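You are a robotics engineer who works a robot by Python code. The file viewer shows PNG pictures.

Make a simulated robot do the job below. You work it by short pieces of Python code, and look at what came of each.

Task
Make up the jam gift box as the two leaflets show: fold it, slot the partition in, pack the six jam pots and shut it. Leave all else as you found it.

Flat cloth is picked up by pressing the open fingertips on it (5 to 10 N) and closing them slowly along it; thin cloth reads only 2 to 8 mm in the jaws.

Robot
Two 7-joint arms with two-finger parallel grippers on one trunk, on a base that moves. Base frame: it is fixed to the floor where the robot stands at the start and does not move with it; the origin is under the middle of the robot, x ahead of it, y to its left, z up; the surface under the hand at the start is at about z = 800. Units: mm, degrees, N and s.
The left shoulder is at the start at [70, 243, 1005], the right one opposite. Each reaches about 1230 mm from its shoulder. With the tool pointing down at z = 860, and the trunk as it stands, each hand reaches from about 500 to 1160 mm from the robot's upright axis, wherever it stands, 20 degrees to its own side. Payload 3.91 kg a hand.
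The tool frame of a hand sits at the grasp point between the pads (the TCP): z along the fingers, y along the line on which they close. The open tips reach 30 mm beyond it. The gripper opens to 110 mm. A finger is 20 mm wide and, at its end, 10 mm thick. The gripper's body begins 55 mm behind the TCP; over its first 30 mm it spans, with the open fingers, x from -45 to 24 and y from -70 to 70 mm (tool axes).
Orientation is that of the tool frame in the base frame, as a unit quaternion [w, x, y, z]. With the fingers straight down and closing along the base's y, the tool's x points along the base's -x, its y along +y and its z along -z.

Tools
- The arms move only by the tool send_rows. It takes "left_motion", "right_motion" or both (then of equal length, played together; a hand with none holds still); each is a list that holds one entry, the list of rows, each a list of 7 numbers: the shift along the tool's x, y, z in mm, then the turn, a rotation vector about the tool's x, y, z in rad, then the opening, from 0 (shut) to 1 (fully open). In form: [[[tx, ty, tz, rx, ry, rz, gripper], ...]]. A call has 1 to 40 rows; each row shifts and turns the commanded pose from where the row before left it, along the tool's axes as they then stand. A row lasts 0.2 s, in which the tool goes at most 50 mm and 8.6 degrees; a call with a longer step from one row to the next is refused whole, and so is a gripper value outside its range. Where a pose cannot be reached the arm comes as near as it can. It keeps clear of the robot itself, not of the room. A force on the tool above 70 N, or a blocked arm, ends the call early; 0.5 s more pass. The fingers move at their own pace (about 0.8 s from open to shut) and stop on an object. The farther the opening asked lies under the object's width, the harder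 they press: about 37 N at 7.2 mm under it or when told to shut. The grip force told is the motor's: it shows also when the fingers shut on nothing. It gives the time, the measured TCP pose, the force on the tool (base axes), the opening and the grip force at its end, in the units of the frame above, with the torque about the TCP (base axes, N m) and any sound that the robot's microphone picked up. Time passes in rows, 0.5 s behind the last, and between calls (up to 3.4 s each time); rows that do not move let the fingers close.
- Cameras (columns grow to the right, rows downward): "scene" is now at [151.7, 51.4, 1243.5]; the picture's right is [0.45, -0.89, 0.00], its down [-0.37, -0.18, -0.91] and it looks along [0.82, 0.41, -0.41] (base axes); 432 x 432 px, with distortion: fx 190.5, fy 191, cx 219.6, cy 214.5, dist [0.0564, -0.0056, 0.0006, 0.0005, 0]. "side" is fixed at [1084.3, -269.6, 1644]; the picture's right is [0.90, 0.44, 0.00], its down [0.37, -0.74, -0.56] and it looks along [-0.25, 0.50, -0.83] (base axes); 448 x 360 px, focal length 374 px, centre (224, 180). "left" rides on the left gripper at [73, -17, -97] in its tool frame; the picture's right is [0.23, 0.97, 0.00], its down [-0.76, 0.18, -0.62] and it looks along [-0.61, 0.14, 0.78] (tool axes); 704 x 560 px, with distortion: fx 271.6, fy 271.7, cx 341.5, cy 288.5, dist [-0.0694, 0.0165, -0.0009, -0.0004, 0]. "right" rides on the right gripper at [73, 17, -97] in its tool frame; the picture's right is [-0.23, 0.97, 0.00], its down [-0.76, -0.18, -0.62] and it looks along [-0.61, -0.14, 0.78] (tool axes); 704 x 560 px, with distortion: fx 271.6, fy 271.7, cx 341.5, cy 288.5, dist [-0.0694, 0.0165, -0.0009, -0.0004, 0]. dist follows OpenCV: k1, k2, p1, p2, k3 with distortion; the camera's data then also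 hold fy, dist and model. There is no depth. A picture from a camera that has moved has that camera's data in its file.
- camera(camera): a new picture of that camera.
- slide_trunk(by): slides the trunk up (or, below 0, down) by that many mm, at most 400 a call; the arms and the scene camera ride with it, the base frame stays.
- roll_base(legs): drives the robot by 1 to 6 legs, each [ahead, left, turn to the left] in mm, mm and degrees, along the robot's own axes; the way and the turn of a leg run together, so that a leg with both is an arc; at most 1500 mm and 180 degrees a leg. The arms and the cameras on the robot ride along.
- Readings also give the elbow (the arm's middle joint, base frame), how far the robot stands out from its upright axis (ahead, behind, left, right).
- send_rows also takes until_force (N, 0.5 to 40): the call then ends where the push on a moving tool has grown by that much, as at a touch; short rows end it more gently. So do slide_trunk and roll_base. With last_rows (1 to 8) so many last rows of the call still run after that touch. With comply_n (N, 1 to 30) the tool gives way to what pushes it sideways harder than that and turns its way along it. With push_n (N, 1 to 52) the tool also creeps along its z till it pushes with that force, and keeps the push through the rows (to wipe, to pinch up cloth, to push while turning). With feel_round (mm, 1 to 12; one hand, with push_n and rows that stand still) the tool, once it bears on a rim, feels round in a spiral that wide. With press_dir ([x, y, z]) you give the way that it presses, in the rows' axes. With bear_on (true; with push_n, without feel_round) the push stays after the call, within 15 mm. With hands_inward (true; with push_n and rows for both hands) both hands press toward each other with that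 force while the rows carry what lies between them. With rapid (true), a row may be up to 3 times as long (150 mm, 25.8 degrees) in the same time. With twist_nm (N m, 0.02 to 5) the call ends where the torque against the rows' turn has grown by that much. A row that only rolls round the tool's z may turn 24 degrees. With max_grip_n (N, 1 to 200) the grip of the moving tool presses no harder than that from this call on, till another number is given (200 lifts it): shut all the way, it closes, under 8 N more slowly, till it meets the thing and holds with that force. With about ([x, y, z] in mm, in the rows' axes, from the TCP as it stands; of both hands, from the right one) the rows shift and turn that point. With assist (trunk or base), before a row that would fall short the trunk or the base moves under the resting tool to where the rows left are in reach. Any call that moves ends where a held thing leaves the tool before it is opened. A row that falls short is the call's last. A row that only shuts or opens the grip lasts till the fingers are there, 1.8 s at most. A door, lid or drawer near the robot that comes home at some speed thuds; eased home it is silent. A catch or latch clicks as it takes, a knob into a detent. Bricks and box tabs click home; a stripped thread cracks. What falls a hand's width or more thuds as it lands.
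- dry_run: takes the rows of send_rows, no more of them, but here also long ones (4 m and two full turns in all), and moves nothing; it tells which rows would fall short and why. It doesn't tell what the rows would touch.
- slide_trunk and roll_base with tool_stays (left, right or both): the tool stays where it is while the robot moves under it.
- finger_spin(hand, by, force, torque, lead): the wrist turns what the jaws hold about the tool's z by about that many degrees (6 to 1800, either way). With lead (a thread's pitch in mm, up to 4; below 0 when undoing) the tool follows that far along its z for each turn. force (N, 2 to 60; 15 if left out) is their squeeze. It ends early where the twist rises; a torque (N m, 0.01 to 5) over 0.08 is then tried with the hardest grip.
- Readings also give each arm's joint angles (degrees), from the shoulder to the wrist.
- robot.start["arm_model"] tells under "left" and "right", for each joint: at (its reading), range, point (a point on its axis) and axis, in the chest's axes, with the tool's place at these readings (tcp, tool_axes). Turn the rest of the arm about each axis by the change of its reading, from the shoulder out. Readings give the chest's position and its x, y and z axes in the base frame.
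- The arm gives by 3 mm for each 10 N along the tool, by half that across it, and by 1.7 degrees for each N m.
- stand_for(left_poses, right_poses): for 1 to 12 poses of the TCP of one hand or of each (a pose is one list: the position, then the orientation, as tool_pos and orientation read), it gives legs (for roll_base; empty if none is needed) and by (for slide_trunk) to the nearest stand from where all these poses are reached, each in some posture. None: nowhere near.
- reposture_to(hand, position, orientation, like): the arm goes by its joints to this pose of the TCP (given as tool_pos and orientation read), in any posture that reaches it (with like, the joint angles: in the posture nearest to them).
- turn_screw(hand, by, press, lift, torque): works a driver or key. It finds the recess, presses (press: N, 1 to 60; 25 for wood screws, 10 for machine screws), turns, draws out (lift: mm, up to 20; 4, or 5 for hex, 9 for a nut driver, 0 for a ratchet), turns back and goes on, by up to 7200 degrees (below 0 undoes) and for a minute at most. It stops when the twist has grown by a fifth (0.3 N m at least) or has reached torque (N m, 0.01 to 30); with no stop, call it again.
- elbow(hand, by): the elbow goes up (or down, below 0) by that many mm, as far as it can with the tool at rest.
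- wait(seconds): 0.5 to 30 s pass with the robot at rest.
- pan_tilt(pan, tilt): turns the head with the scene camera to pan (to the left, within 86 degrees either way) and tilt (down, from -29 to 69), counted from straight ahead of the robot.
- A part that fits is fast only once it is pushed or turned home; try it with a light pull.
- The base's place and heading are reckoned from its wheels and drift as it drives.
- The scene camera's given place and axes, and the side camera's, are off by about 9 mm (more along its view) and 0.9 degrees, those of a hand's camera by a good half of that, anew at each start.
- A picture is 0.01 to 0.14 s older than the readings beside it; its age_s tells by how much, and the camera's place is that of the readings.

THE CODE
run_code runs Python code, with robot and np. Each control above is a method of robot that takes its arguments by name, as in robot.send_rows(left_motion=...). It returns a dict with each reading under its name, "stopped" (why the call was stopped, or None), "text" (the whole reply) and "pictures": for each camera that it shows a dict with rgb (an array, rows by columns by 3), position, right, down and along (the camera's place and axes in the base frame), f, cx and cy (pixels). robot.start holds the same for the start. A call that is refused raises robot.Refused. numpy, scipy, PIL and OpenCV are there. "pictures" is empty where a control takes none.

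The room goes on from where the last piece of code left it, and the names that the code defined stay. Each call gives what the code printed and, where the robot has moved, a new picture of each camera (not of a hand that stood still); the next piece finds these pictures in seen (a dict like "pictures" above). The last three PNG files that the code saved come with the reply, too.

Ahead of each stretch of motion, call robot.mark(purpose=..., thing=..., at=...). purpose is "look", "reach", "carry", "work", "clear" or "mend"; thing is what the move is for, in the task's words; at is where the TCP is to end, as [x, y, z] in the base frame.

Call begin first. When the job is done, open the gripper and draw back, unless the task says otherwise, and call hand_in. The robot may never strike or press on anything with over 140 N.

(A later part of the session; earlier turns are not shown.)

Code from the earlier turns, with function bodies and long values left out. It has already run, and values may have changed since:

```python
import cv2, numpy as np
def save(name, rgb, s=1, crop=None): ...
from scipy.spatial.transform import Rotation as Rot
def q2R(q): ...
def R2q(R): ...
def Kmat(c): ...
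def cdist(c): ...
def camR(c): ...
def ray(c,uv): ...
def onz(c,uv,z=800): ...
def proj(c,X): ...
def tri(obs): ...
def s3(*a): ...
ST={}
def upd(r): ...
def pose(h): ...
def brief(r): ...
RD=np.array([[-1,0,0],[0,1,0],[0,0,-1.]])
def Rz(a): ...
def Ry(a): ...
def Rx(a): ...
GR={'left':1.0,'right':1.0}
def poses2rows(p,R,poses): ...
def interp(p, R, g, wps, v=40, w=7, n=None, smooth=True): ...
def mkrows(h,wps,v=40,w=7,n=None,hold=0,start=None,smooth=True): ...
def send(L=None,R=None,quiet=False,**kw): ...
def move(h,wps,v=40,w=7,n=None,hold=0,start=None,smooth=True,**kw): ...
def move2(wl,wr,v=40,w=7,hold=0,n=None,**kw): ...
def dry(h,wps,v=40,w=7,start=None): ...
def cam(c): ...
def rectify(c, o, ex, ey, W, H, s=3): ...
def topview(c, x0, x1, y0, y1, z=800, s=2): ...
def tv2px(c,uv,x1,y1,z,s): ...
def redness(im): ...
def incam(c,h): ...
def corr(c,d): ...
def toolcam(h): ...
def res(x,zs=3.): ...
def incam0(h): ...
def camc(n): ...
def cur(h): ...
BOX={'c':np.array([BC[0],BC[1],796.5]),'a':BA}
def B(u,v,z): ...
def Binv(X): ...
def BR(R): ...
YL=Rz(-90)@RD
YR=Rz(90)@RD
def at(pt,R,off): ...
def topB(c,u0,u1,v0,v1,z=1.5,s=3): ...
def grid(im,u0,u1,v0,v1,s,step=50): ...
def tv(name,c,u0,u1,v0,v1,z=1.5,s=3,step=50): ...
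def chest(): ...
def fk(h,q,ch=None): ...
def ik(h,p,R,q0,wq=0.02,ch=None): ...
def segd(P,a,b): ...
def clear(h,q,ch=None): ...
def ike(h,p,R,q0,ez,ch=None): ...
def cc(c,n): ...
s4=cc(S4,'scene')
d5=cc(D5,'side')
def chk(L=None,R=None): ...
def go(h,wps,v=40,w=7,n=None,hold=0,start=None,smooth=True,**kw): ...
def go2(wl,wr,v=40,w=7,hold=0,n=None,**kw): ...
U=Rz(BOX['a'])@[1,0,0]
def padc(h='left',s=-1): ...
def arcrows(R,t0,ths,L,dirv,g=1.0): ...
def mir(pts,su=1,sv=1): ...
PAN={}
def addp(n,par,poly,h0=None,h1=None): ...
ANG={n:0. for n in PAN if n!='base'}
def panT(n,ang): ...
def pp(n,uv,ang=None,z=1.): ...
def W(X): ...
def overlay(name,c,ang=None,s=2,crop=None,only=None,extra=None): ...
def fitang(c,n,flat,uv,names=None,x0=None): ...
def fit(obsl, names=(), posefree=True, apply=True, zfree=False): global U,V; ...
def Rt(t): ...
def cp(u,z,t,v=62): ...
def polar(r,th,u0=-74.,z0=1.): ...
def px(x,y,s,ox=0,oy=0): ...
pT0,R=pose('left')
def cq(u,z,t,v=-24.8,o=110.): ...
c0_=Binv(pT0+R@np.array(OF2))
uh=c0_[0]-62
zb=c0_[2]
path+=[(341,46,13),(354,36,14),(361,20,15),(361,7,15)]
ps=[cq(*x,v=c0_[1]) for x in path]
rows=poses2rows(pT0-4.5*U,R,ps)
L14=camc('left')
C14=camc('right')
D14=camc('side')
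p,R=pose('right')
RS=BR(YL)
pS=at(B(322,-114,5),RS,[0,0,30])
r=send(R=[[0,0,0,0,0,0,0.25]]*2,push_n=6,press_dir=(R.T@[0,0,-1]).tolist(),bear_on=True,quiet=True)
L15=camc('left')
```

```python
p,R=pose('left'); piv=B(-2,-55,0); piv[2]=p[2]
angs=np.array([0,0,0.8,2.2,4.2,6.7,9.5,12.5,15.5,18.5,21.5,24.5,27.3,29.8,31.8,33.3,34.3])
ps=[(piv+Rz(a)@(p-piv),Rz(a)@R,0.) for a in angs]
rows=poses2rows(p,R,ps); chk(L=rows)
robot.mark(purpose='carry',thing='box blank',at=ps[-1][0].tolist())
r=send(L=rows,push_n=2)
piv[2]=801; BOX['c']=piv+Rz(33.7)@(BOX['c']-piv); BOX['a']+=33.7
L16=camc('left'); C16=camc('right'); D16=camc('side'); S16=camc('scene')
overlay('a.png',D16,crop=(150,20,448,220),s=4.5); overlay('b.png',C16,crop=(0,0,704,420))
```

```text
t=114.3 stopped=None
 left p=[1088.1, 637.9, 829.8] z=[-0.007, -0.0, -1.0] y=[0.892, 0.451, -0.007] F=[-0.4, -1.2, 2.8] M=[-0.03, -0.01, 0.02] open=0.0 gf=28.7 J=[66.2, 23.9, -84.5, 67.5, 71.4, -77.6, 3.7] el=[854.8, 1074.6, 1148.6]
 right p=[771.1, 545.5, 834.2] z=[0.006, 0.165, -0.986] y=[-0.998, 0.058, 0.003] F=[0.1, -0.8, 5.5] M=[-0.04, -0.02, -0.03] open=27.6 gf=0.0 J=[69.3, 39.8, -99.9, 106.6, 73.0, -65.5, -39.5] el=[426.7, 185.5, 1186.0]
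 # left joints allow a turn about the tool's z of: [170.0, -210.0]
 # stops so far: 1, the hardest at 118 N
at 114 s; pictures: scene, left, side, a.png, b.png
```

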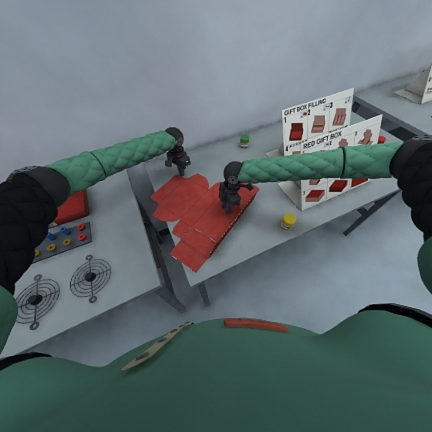

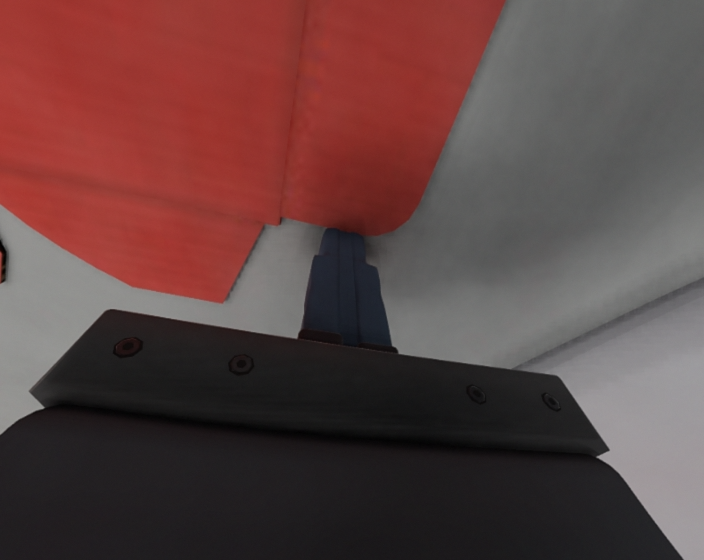

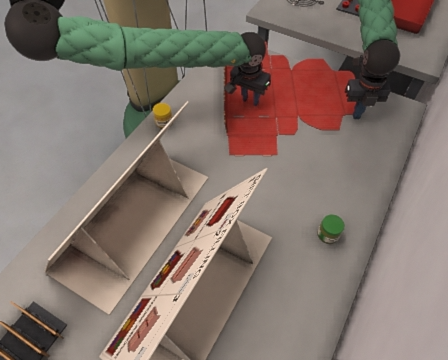

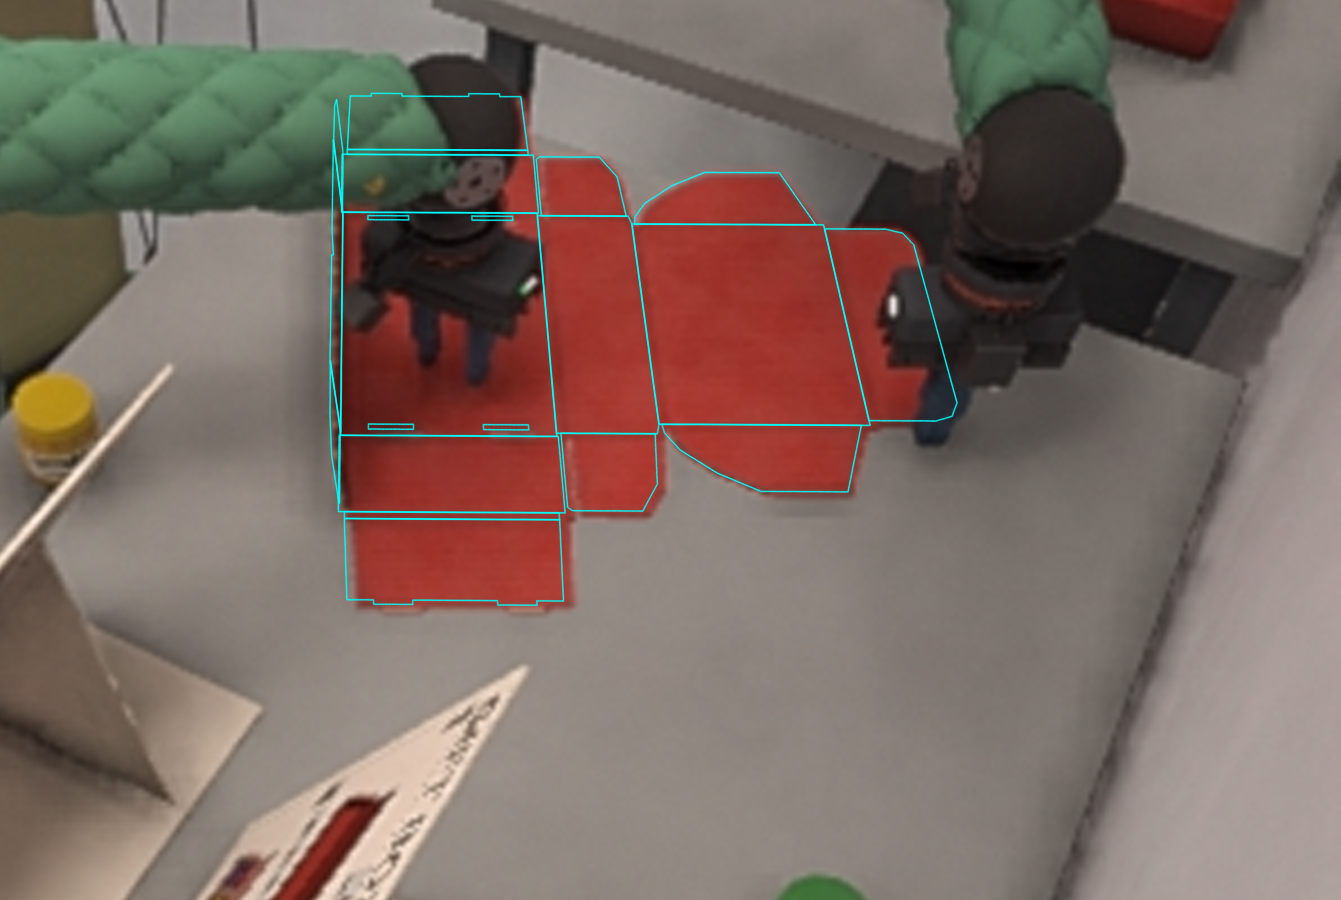

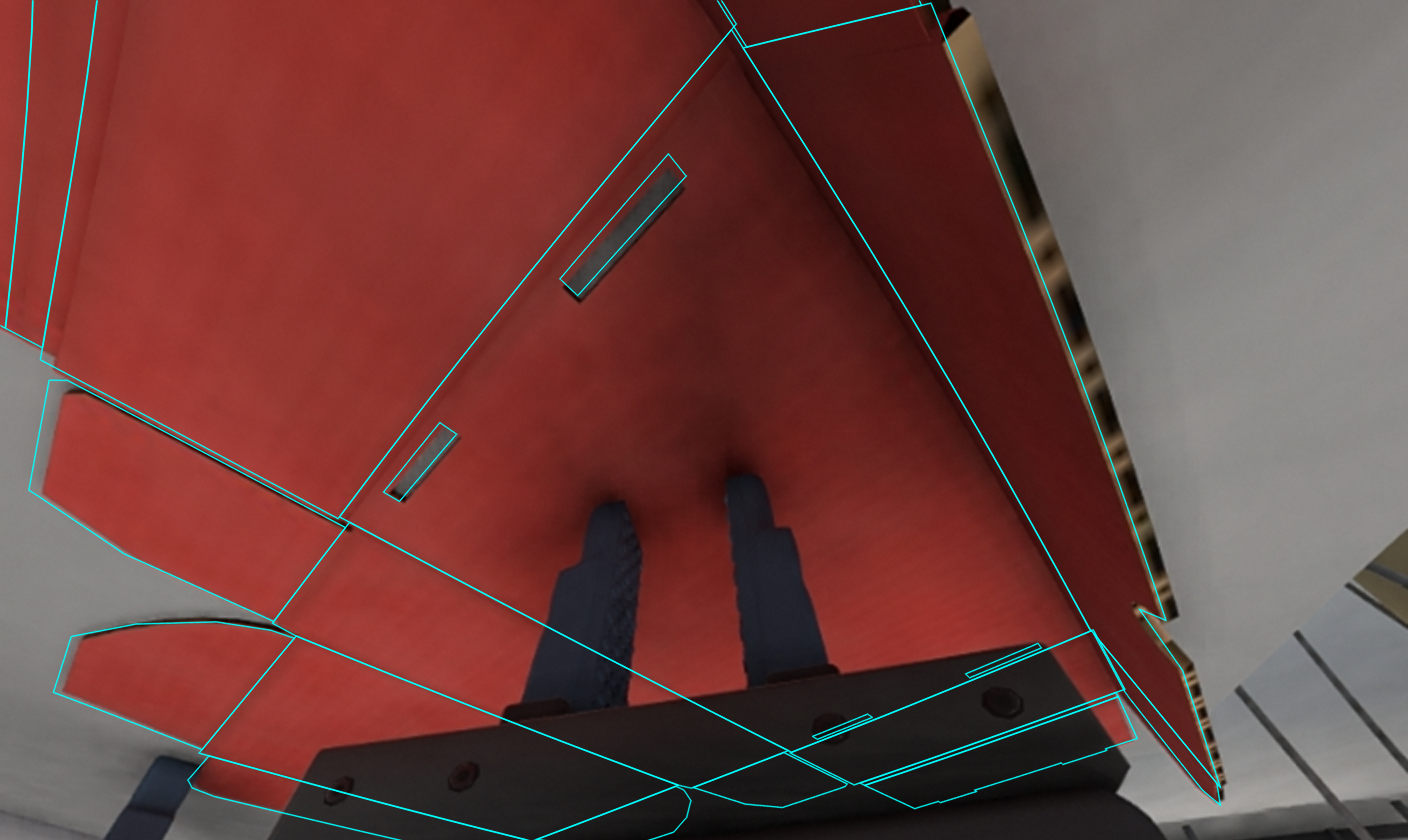

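```python
fit([(C16,'base',(54,-111),px(388,492,2)),(C16,'base',(23.5,-106.3),px(457,435,2)),(C16,'base',(-23.5,-106.3),px(580,302,2)),(C16,'base',(-54,-106.3),px(686,187,2)),(C16,'front',(-142,-113),px(958,24,2)),
     (L16,'lid',(291,-104),(280.5,224.5)),(L16,'dustR',(265,-163),(224,303))],['front'])
print(BOX)
print('bin',tri([(s4,s3(322,456)),(d5,s3(1300,5))]),tri([(s4,s3(300,510)),(d5,s3(1255,72))]),tri([(s4,s3(280,533)),(d5,s3(1255,98))]))
print('knob',tri([(s4,s3(229,576)),(d5,s3(1040,10))]),tri([(s4,s3(247,551)),(d5,s3(1078,22))]))
YB=Rz(180)@RD
def scoop(u,v,z,t,o=110.,th=0.):
    Rr=Ry(-th)@Rx(-t)@YB; P=np.array([74,0,1])+Ry(-th)@np.array([u-74,v,z-1.])
    return (at(B(*P),BR(Rr),[0,-o/2,30]),BR(Rr),o/110)
w=[(pose('left')[0]+[0,0,40],None,0.3),scoop(245,180,45,38)]
dry('left',w)
dry('left',w+[scoop(245,170,-7,38),scoop(245,150,-10,45,th=8),scoop(245,135,3,75,th=25),scoop(245,135,3,80,th=50),scoop(245,135,3,80,th=80)],v=70,w=16)
```

```text
shift [ 0.16  1.86 -0.41  0.  ] {'front': 83.1} res [0.4 2.5 1.2 1.8 1.4 2.  1.6]
{'c': array([749.55, 593.65, 801.  ]), 'a': np.float64(25.77301652321855)}
bin (array([1170.65, 1088.69,  914.44]), [9.891949386165399, 14.237319123367797]) (array([1164.91, 1164.38,  801.34]), [5.71826689825977, 7.977708028100393]) (array([1183.9 , 1233.15,  734.26]), [4.284704909709523, 5.921052857923986])
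knob (array([ 903.52, 1128.93,  854.92]), [0.5394283908766327, 0.5688676678904988]) (array([ 953.42, 1123.28,  856.41]), [0.27706107868167656, 0.3080495279174967])
17 every row is in reach
16 every row is in reach
at 114 s; pictures: scene, side
```

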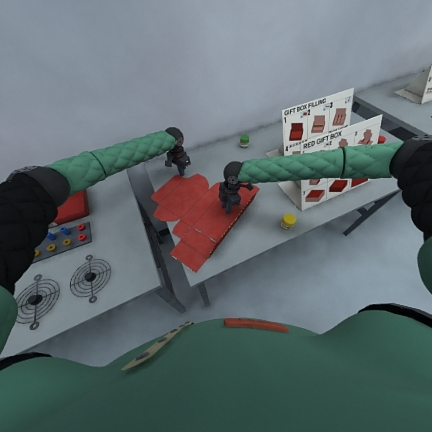

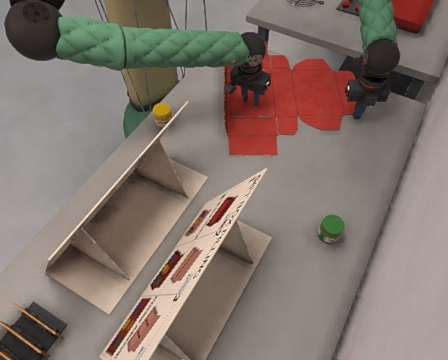

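```python
w=[(pose('left')[0]+[-5,0,35],None,0.2),scoop(245,178,30,38)]
robot.mark(purpose='reach',thing='side flap of the lid',at=w[-1][0].tolist())
r=go('left',w)
L17=camc('left')
overlay('a.png',L17,crop=(0,0,704,420),s=2)
tv('b.png',L17,80,340,60,300,2,4,25)
```

```text
t=118.8 stopped=None
 left p=[900.7, 835.7, 886.3] z=[0.272, -0.556, -0.786] y=[0.345, -0.706, 0.619] F=[0.7, -0.1, -0.2] M=[-0.01, 0.0, -0.01] open=108.0 gf=0.1 J=[64.9, 61.5, -97.8, 119.0, 41.0, -36.3, -54.5] el=[769.7, 1403.0, 1221.4]
 right p=[772.3, 546.6, 834.4] z=[0.008, 0.161, -0.987] y=[-0.998, 0.061, 0.002] F=[-1.8, -1.9, 5.1] M=[-0.08, 0.01, 0.01] open=27.5 gf=0.1 J=[69.1, 39.7, -99.8, 106.2, 73.1, -65.7, -39.8] el=[425.6, 184.4, 1190.1]
 # left joints allow a turn about the tool's z of: [170.0, -310.0]
 # stops so far: 1, the hardest at 118 N
at 119 s; pictures: scene, left, side, a.png, b.png
```

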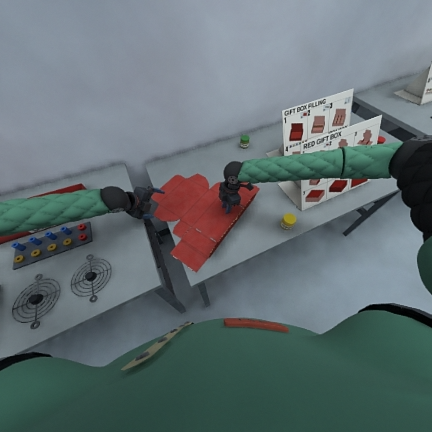

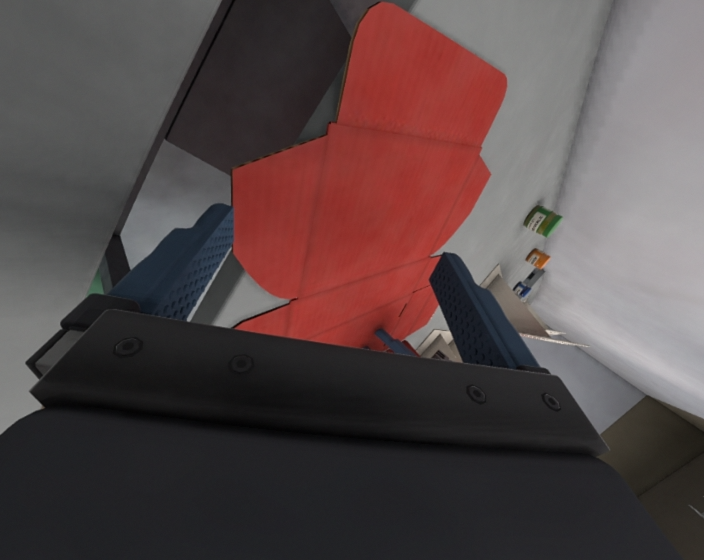

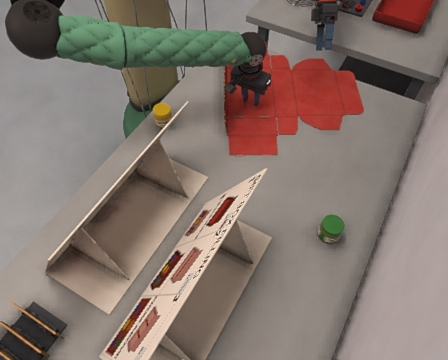

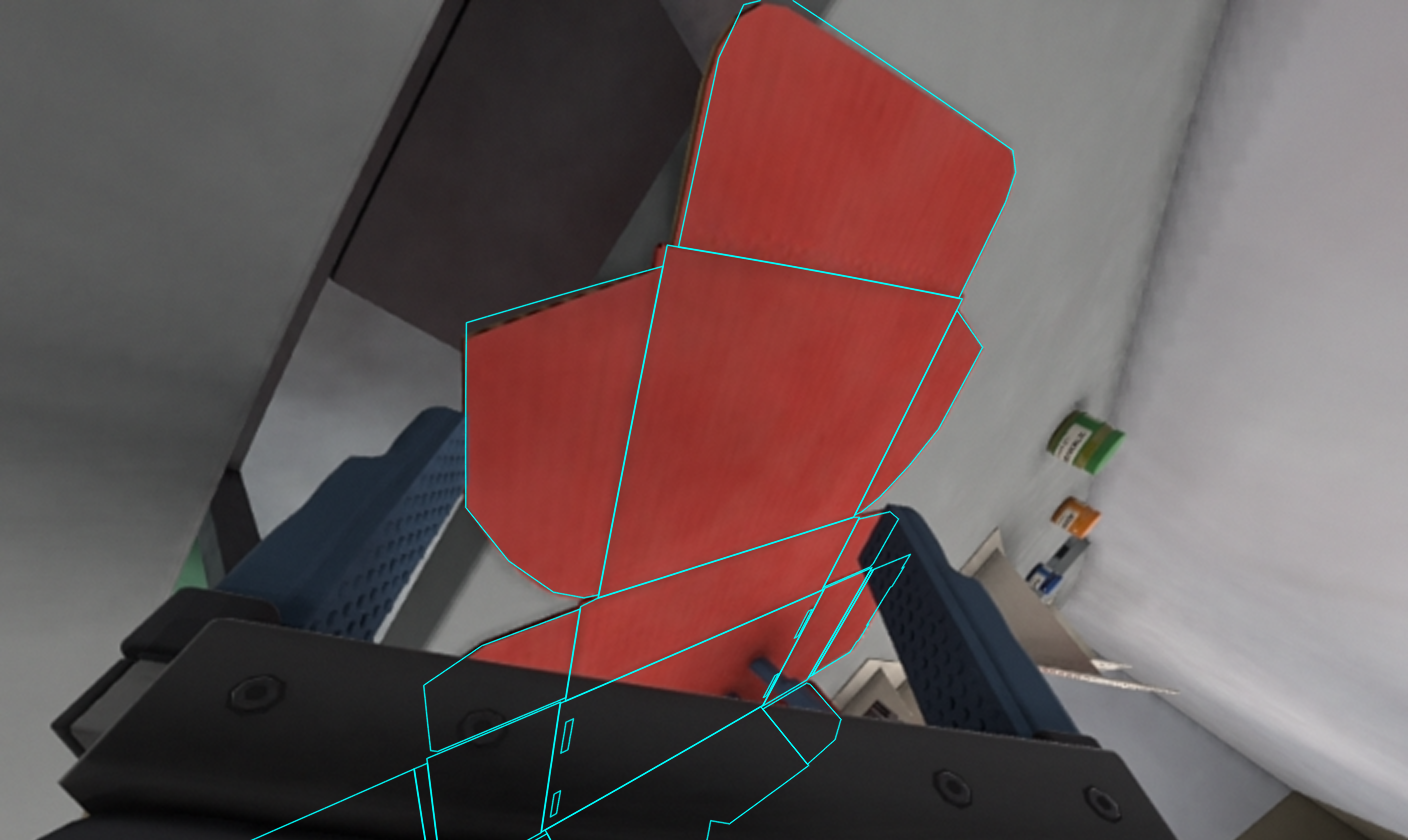

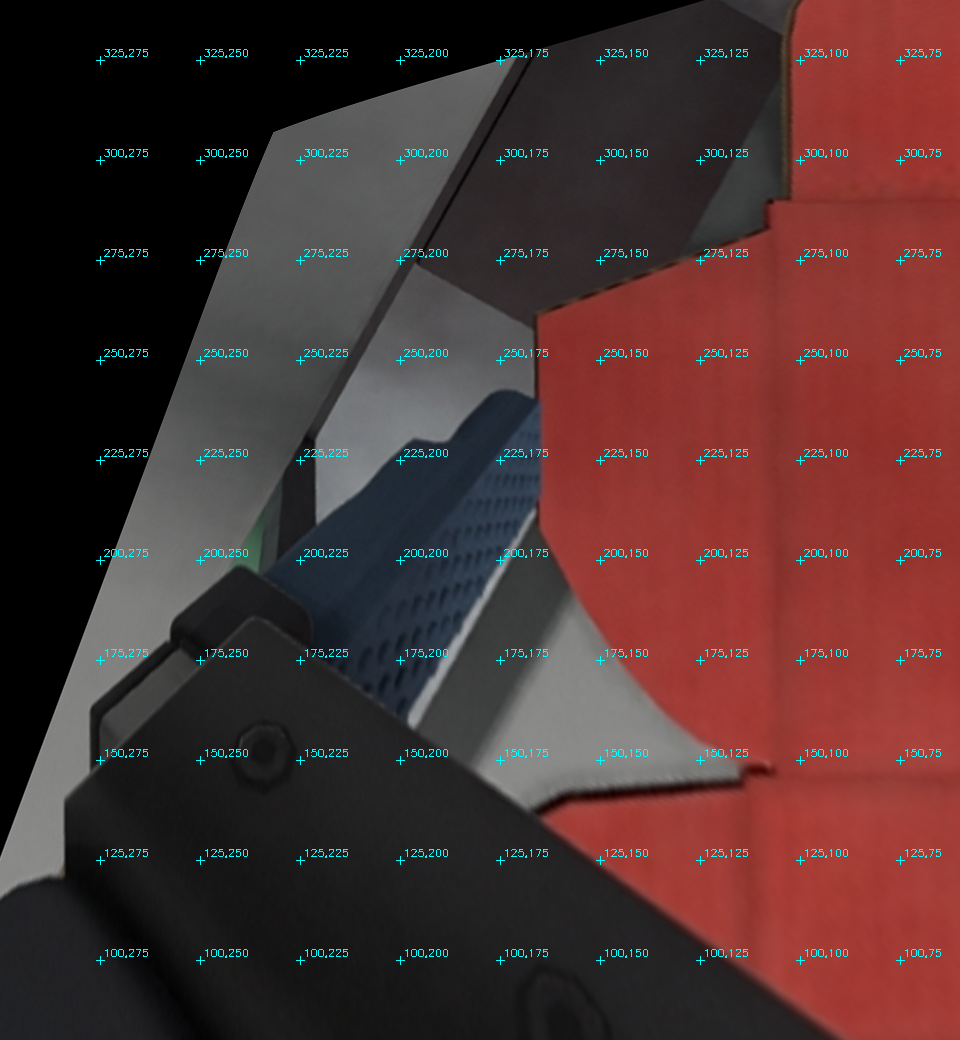

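```python
from matplotlib.path import Path as MPath
```

```text
Traceback (most recent call last):
  File "code52", line 2, in <module>
    from matplotlib.path import Path as MPath
ModuleNotFoundError: No module named 'matplotlib'
at 119 s; pictures: none, as the robot has not moved
```

```python
SAMP={}
for n,Pn in PAN.items():
    poly=Pn['poly']; lo,hi=poly.min(0),poly.max(0)
    g=np.array([(a,b) for a in np.arange(lo[0],hi[0],4.) for b in np.arange(lo[1],hi[1],4.) if cv2.pointPolygonTest(poly.astype(np.float32),(float(a),float(b)),False)>=0])
    e=np.vstack([np.linspace(poly[i],poly[(i+1)%len(poly)],max(2,int(np.linalg.norm(poly[i]-poly[(i+1)%len(poly)])/1.5))) for i in range(len(poly))])
    SAMP[n]=np.vstack([g,e])
def handparts(h,o):
    sy=17 if h=='right' else -17; a=o/2
    return {'tip+':([-10,a,-5],[10,a+10,30]),'tip-':([-10,-a-10,-5],[10,-a,30]),'fin+':([-11,a,-55],[11,a+17,-5]),'fin-':([-11,-a-17,-55],[11,-a,-5]),
      'body':([-45,-72,-85],[24,72,-55]),'housing':([-47,-68,-128],[32,68,-85]),'cam':([45,sy-26,-135],[100,sy+26,-82]),'flange':([-42,-42,-160],[42,42,-128]),'wrist':None}
def handdist(h,p,R,o,X):
    Y=(X-p)@R; out={}
    for k,b in handparts(h,o).items():
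        if b is None: d=np.linalg.norm(Y-[0,0,-190],axis=1)-64
        else:
            lo,hi=np.array(b[0]),np.array(b[1]); q=np.abs(Y-(lo+hi)/2)-(hi-lo)/2
            d=np.linalg.norm(np.maximum(q,0),axis=1)+np.minimum(q.max(1),0)
        out[k]=d.min()
    return out
def near(h,p,R,o,ang=None,lim=12,skip=()):
    out=[]
    for n in PAN:
        if n in skip: continue
        d=handdist(h,p,R,o,W(pp(n,SAMP[n],ang)))
        out+=[(n,k,round(float(x),1)) for k,x in d.items() if x<lim]
    return out
def A(**k): a=dict(ANG); a.update(k); return a
for b in(70,75,80,85): print(b,near('right',*pose('right'),27,A(back=b,lid=10),20,skip=('base',)))
```

```text
70 [('front', 'body', 15.9)]
75 [('front', 'body', 15.9), ('lid', 'body', 14.2)]
80 [('front', 'body', 15.9), ('lid', 'body', 6.0), ('lid', 'housing', 11.0)]
85 [('front', 'body', 15.9), ('lid', 'body', -1.6), ('lid', 'housing', 0.0), ('lid', 'wrist', 18.2), ('tuck', 'wrist', 17.4), ('dustR', 'body', 19.5)]
at 119 s; pictures: none, as the robot has not moved
```

```python
p,R=pose('right')
robot.mark(purpose='work',thing='back wall and lid of the box',at=scoop(236,146,40,64)[0].tolist())
r=send(R=[[0,0,0,0,0,0,0.25]]*2,push_n=15,press_dir=(R.T@[0,0,-1]).tolist(),bear_on=True,quiet=True); print(r['right_ft_force'])
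def sc2(u,v,z,t,th=0.):
    Rr=Ry(-th)@Rx(-t)@YB; return (at(B(u,v,z),BR(Rr),[0,-55,30]),BR(Rr),1.0)
pts=[(244,177,24,35),(242,173,10,31),(240,166,-4,30),(240,163.5,-8,30),(240,160,-8,32),(240,158,-5,36),(240,156,0,41),(240,154,7,47,2),(239,152,15,53,4),(238,149,25,59,7),(236,145,37,65,11),(233,141,50,68,15)]
ps=[sc2(*x) for x in pts]
rows=poses2rows(*pose('left'),ps); chk(L=rows)
r=send(L=rows); print(padc())
L18=camc('left'); D18=camc('side')
```

```text
[-4.3, -2.1, 14.1]
t=122.3 stopped=None
 left p=[882.5, 822.3, 912.1] z=[0.486, -0.792, -0.369] y=[-0.055, -0.45, 0.892] F=[-0.7, 2.3, -1.4] M=[0.04, 0.03, 0.0] open=108.0 gf=0.5 J=[34.6, 62.7, -71.3, 122.0, -14.8, -24.0, -32.1] el=[689.1, 1446.8, 1126.8]
 right p=[772.6, 546.5, 833.8] z=[0.009, 0.162, -0.987] y=[-0.998, 0.064, 0.001] F=[0.5, -0.9, 17.2] M=[-0.11, 0.03, -0.03] open=27.5 gf=0.8 J=[69.1, 39.7, -99.6, 106.1, 73.2, -65.7, -39.9] el=[425.5, 183.4, 1183.8]
 # left joints allow a turn about the tool's z of: [200.0, -330.0]
 # stops so far: 1, the hardest at 118 N
[235.18 140.92  51.88]
at 122 s; pictures: scene, left, side
```

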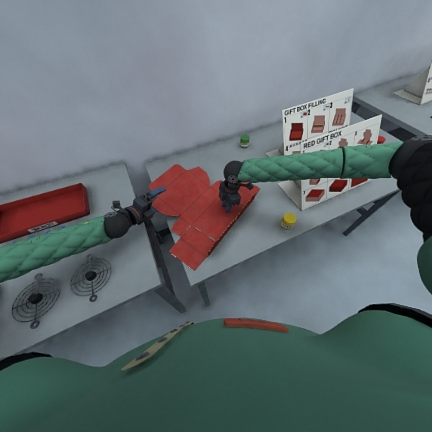

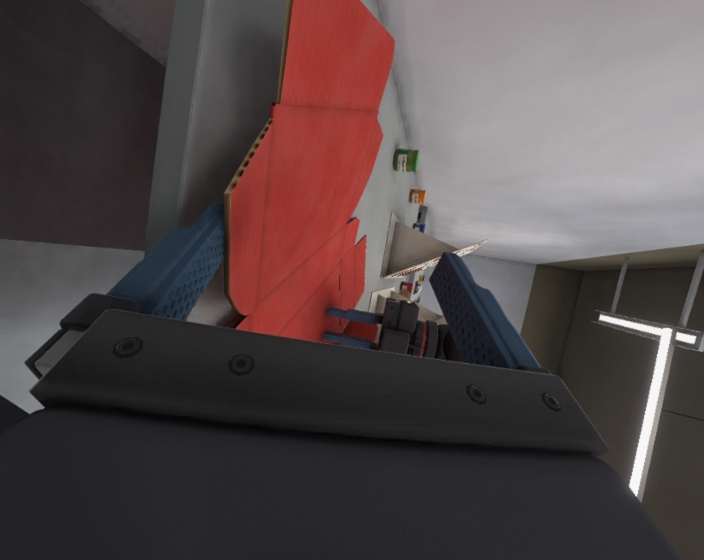

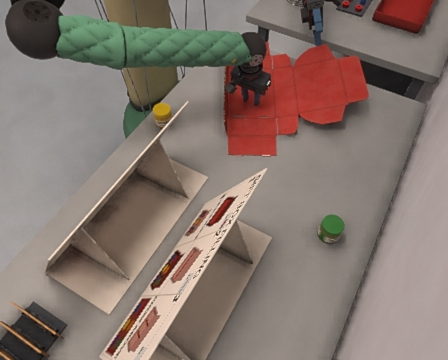

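```python
def lidpose(b,l,d,vc=131,uc=238,slope=20):
    a=A(back=b,lid=l,dustL=0); Rl,tl_=panT('lid',a)
    ve=104+61*np.cos(np.radians(d)); ze=61*np.sin(np.radians(d))
    P=Rl@np.array([uc,vc,ze-(ve-vc)*np.tan(np.radians(slope))])+tl_
    Rr=BR(Rl@Rx(-(90-slope))@YB); return (at(B(*P),Rr,[0,-55,30]),Rr,1.0)
print(Binv(lidpose(12,8,12,141)[0]),Binv(pose('left')[0]))
seq=[(15,10,13,138),(20,12,15,134),(26,13,15,131),(33,12,13),(40,11,12),(47,10,10),(54,10,10),(61,10,10),(68,10,10),(73,10,10),(76,10,10),(76,10,10),(73,9,9),(67,8,8),(60,6,6),(53,4,4),(46,2,2),(40,0,0),(35,0,0),(32,0,0)]
ps=[lidpose(*x) for x in seq]
rows=poses2rows(*sc2(*pts[-1])[:2],ps); chk(L=rows)
robot.mark(purpose='work',thing='back wall and lid of the box',at=ps[10][0].tolist())
r=send(L=rows)
L18=camc('left'); D18=camc('side'); C18=camc('right')
ANG['back']=42
overlay('a.png',L18,crop=(0,0,704,420),s=2); overlay('b.png',C18,crop=(0,0,704,560),s=2)
```

```text
[208.48 150.38 109.  ] [219.14 148.09 111.1 ]
Traceback (most recent call last):
  File "code55", line 12, in <module>
    r=send(L=rows)
  File "code4", line 56, in send
    r=upd(robot.send_rows(**a,**kw))
          ~~~~~~~~~~~~~~~^^^^^^^^^^
Refused: row 1 steps farther than a row can; nothing moved
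at 122 s; pictures: scene, side
```

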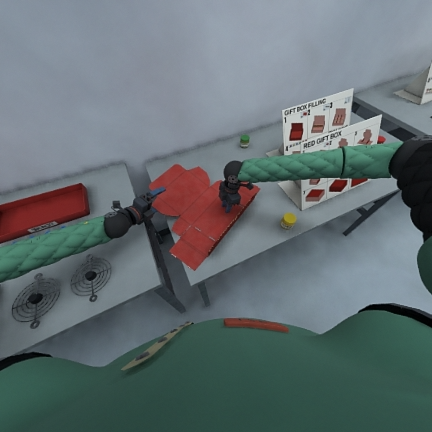

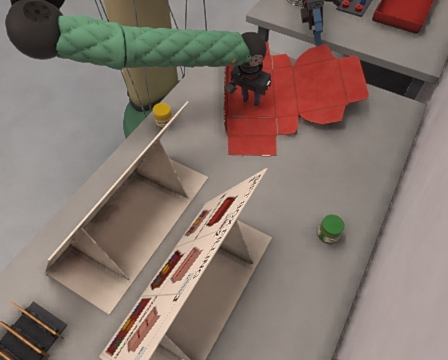

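```python
def dense(p,R,g,ps,v=45,w=8.0):
    out=[]
    for (p2,R2,g2) in ps:
        rv=Rot.from_matrix(R.T@R2).as_rotvec()
        n=int(max(1,np.ceil(max(np.linalg.norm(p2-p)/v,np.degrees(np.linalg.norm(rv))/w)-1e-9)))
        for k in range(1,n+1): out.append((p+(p2-p)*k/n,R@Rot.from_rotvec(rv*k/n).as_matrix(),g+(g2-g)*k/n))
        p,R,g=p2,R2,g2
    return out
CMD={}
def run(h,ps,start=None,**kw):
    p,R=pose(h) if start is None else start[:2]
    d=dense(p,R,GR[h],ps); rows=poses2rows(p,R,d); k={('L' if h=='left' else 'R'):rows}
    chk(**k); r=send(**k,**kw); CMD[h]=d[-1][:2] if not r['stopped'] else pose(h); return r
seq=[(13,9,12,140),(18,11,15,135),(24,13,15,131),(31,12,13),(39,11,12),(47,10,10),(54,10,10),(61,10,10),(68,10,10),(73,10,10),(76,10,10),(76,10,10),(73,9,9),(67,8,8),(61,6,6),(55,4.5,4),(49,3,3),(43,1.5,1),(38,0,0),(33,0,0)]
ps=[lidpose(*x) for x in seq]
r=run('left',ps,start=sc2(*pts[-1]))
L18=camc('left'); D18=camc('side'); C18=camc('right')
ANG['back']=42
overlay('a.png',L18,crop=(0,0,704,420),s=2); overlay('b.png',C18,crop=(0,0,704,560),s=2)
```

```text
t=126.8 stopped=None
 left p=[856.9, 801.4, 932.7] z=[0.573, -0.768, -0.286] y=[-0.316, -0.529, 0.787] F=[0.2, 0.0, 0.0] M=[0.0, -0.03, 0.02] open=107.8 gf=0.0 J=[32.4, 60.1, -71.0, 125.4, -26.6, -33.0, -41.2] el=[685.2, 1433.2, 1106.1]
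 right p=[772.7, 546.4, 833.8] z=[0.012, 0.159, -0.987] y=[-0.998, 0.058, -0.002] F=[3.2, -2.4, 16.0] M=[-0.13, -0.04, 0.04] open=27.5 gf=0.2 J=[69.0, 39.6, -99.7, 105.9, 73.0, -65.6, -40.0] el=[425.2, 184.2, 1187.9]
 # left joints allow a turn about the tool's z of: [180.0, -310.0]
 # stops so far: 1, the hardest at 118 N
at 127 s; pictures: scene, left, side, a.png, b.png
```

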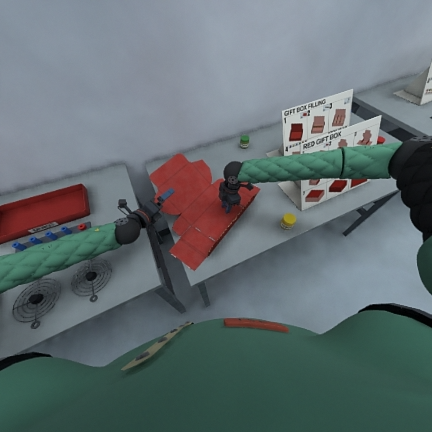

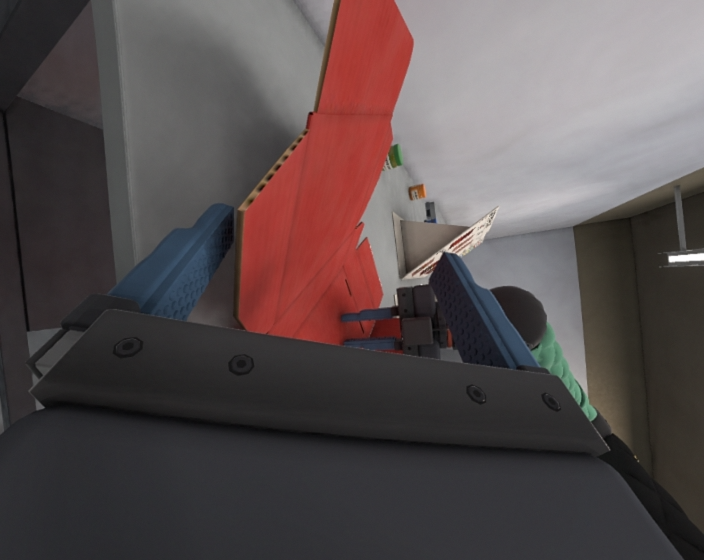

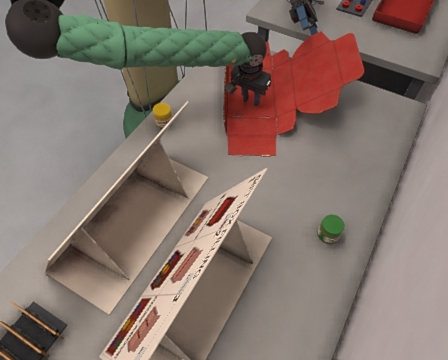

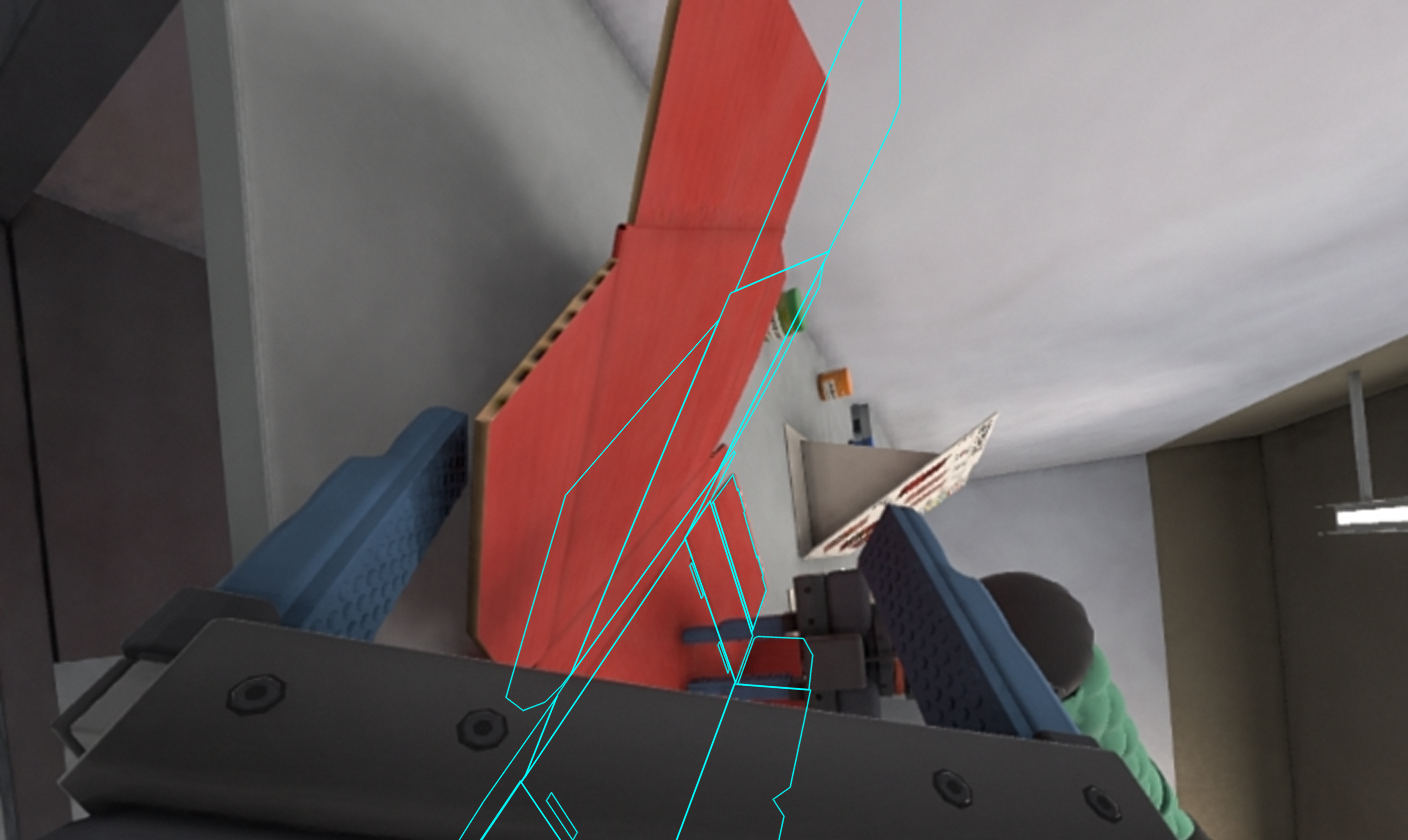

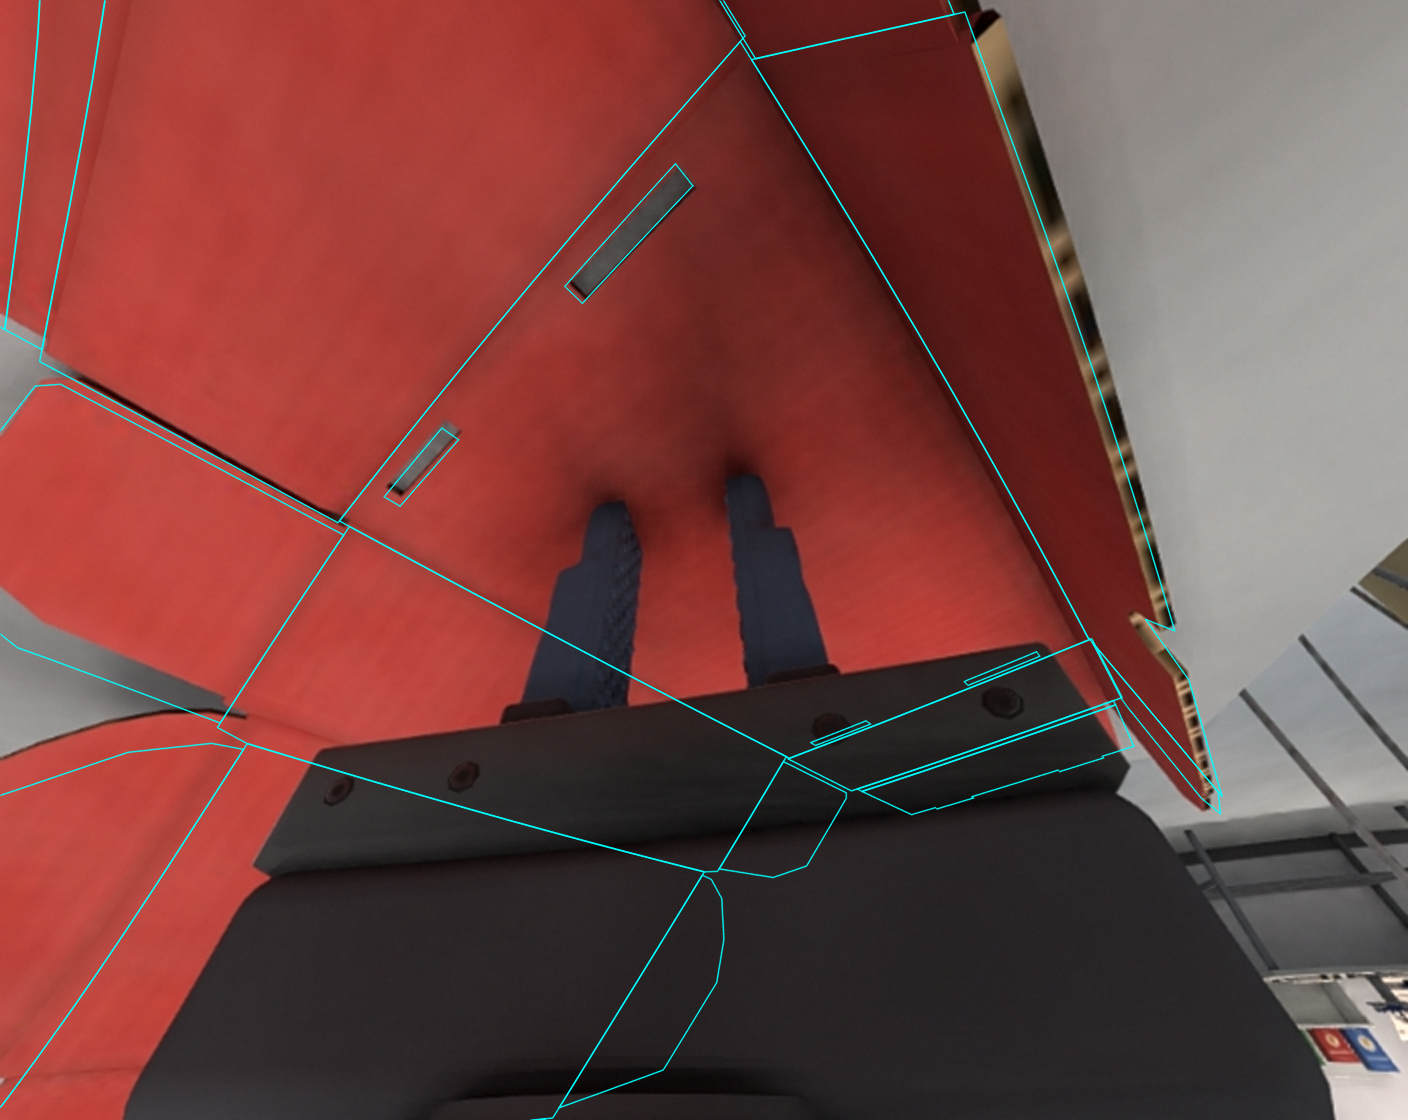

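```python
fit([(C18,'lid',(145,-104),px(247,716,2)),(L18,'lid',(290,104),px(624,226,2)),(L18,'dustL',(263,165),px(482,418,2)),(L18,'lid',(290,-104),px(781,232,2)),(L18,'tuck',(352,-90),px(827,88,2))],['back','lid','tuck','dustL'],posefree=False)
print(ST['left_ft_force'])
```

```text
shift [ 0.   -0.   -0.01  0.  ] {'back': 31.8, 'lid': 4.4, 'tuck': -0.2, 'dustL': 8.2} res [ 4.5  9.8 21.2  1.   2.7]
[0.2, 0.0, 0.0]
at 127 s; pictures: none, as the robot has not moved
```

```python
def lidpose2(b,l,d,o=18,slope=0,inpl=25,uc=228,vc=132):
    a=A(back=b,lid=l); Rl,tl_=panT('lid',a)
    ve=104+61*np.cos(np.radians(d)); ze=61*np.sin(np.radians(d))
    zc=min(ze-(ve-vc)*np.tan(np.radians(slope)),(vc-104)*np.tan(np.radians(d)))
    P=Rl@np.array([uc,vc,zc])+tl_
    Rr=BR(Rl@Rz(-inpl)@Rx(-(90-slope))@YB); return (at(B(*P),Rr,[0,-o/2,30]),Rr,o/110)
RH=BR(Rx(8)@YR); pH=at(B(0,-214,8),RH,[0,0,30])
print('z',lidpose2(0,0,0)[1][:,2]@Rz(BOX['a']))
for b in(60,90,110,125,135):
    lp=lidpose2(b,14,13)
    print(b,near('right',pH-[0,0,6],RH,110,A(back=b,lid=14),15,skip=('inR','topR','outR')),near('left',lp[0],lp[1],18,A(back=b,lid=14,dustL=13),15,skip=('dustL',)),lp[0]-190*lp[1][:,2])
q,e=ik('right',pH,RH,ST['right_joint angles']); print(q,e,clear('right',q),fk('right',q)[2][3])
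p,R=pose('right')
dry('right',[(p+[0,0,25],R),(pH+[0,0,25],RH),(pH,RH)])
dry('left',[lidpose2(45,3,10,80,15,8),lidpose2(70,10,13,30,8,20),lidpose2(100,13,13),lidpose2(120,13,13),lidpose2(135,14,13)],v=80,w=12)
```

```text
z [-0.42 -0.91 -0.  ]
60 [] [] [ 735.26  954.73 1036.63]
90 [] [] [ 621.15  899.65 1040.25]
110 [] [] [ 550.85  865.71 1006.52]
125 [] [] [507.31 844.7  964.69]
135 [] [('feL', 'tip+', 8.8), ('feL', 'fin+', 4.6)] [484.37 833.62 930.44]
[ 71.49  40.16 -97.87  88.31  84.06 -69.97 -89.38] 0.010987977678978324 {'upper': 274, 'fore': 20, 'hand': 108} [ 431.22  176.26 1204.27]
8 every row is in reach
12 every row is in reach
at 127 s; pictures: scene, side
```

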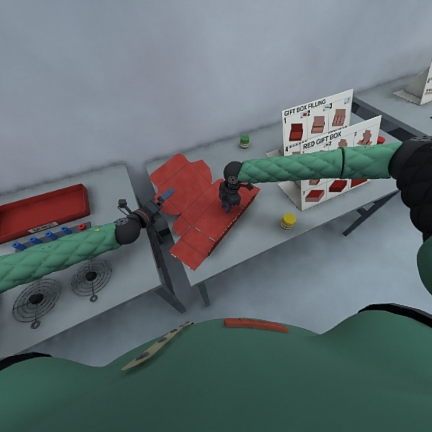

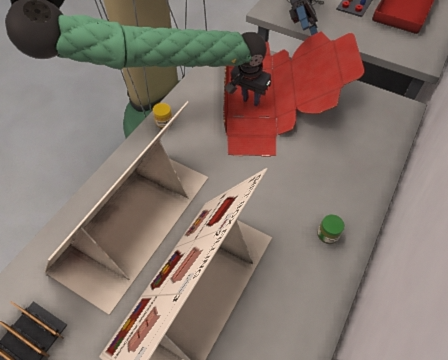

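```python
p,R=pose('right')
r=send(R=[[0,0,0,0,0,0,0.25]]*2,push_n=7,press_dir=(R.T@[0,0,-1]).tolist(),bear_on=True,quiet=True); print(r['right_ft_force'])
ps=[lidpose2(36,4,9,100,18,3,236,132),lidpose2(40,5,10,78,16,8,234),lidpose2(43,6,10,55,14,14,232),lidpose2(45,7,10,34,12,19,230),lidpose2(46,7,10,16,11,23),lidpose2(46,7,10,8,10,25),lidpose2(46,7,10,2,10,25)]
ps+=[(ps[-1][0],ps[-1][1],0.)]*3
robot.mark(purpose='reach',thing='side flap of the lid',at=ps[-1][0].tolist())
r=run('left',ps,start=CMD['left'],max_grip_n=14)
L19=camc('left'); overlay('a.png',L19,A(back=46,lid=7,dustL=10),crop=(0,0,704,420),s=2)
```

```text
[2.1, 0.1, 4.2]
t=134.7 stopped=None
 left p=[835.6, 811.2, 934.9] z=[0.28, -0.856, -0.435] y=[-0.683, -0.496, 0.536] F=[0.0, -0.4, 1.0] M=[-0.09, 0.16, -0.01] open=2.1 gf=29.1 J=[56.1, 65.5, -93.9, 125.5, -6.8, -17.0, -73.5] el=[732.9, 1440.5, 1206.1]
 right p=[771.4, 546.7, 834.6] z=[0.011, 0.163, -0.987] y=[-0.998, 0.061, -0.001] F=[0.4, -0.5, 8.1] M=[-0.05, -0.05, 0.07] open=27.5 gf=0.0 J=[68.7, 39.8, -99.4, 106.1, 72.9, -65.7, -40.0] el=[422.5, 184.4, 1185.9]
 # left_mean force: [1.03, 0.11, 0.62]
 # right_mean force: [1.28, -0.79, 6.6]
 # left joints allow a turn about the tool's z of: [160.0, -360.0]
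 # stops so far: 1, the hardest at 118 N
at 135 s; pictures: scene, left, side, a.png
```

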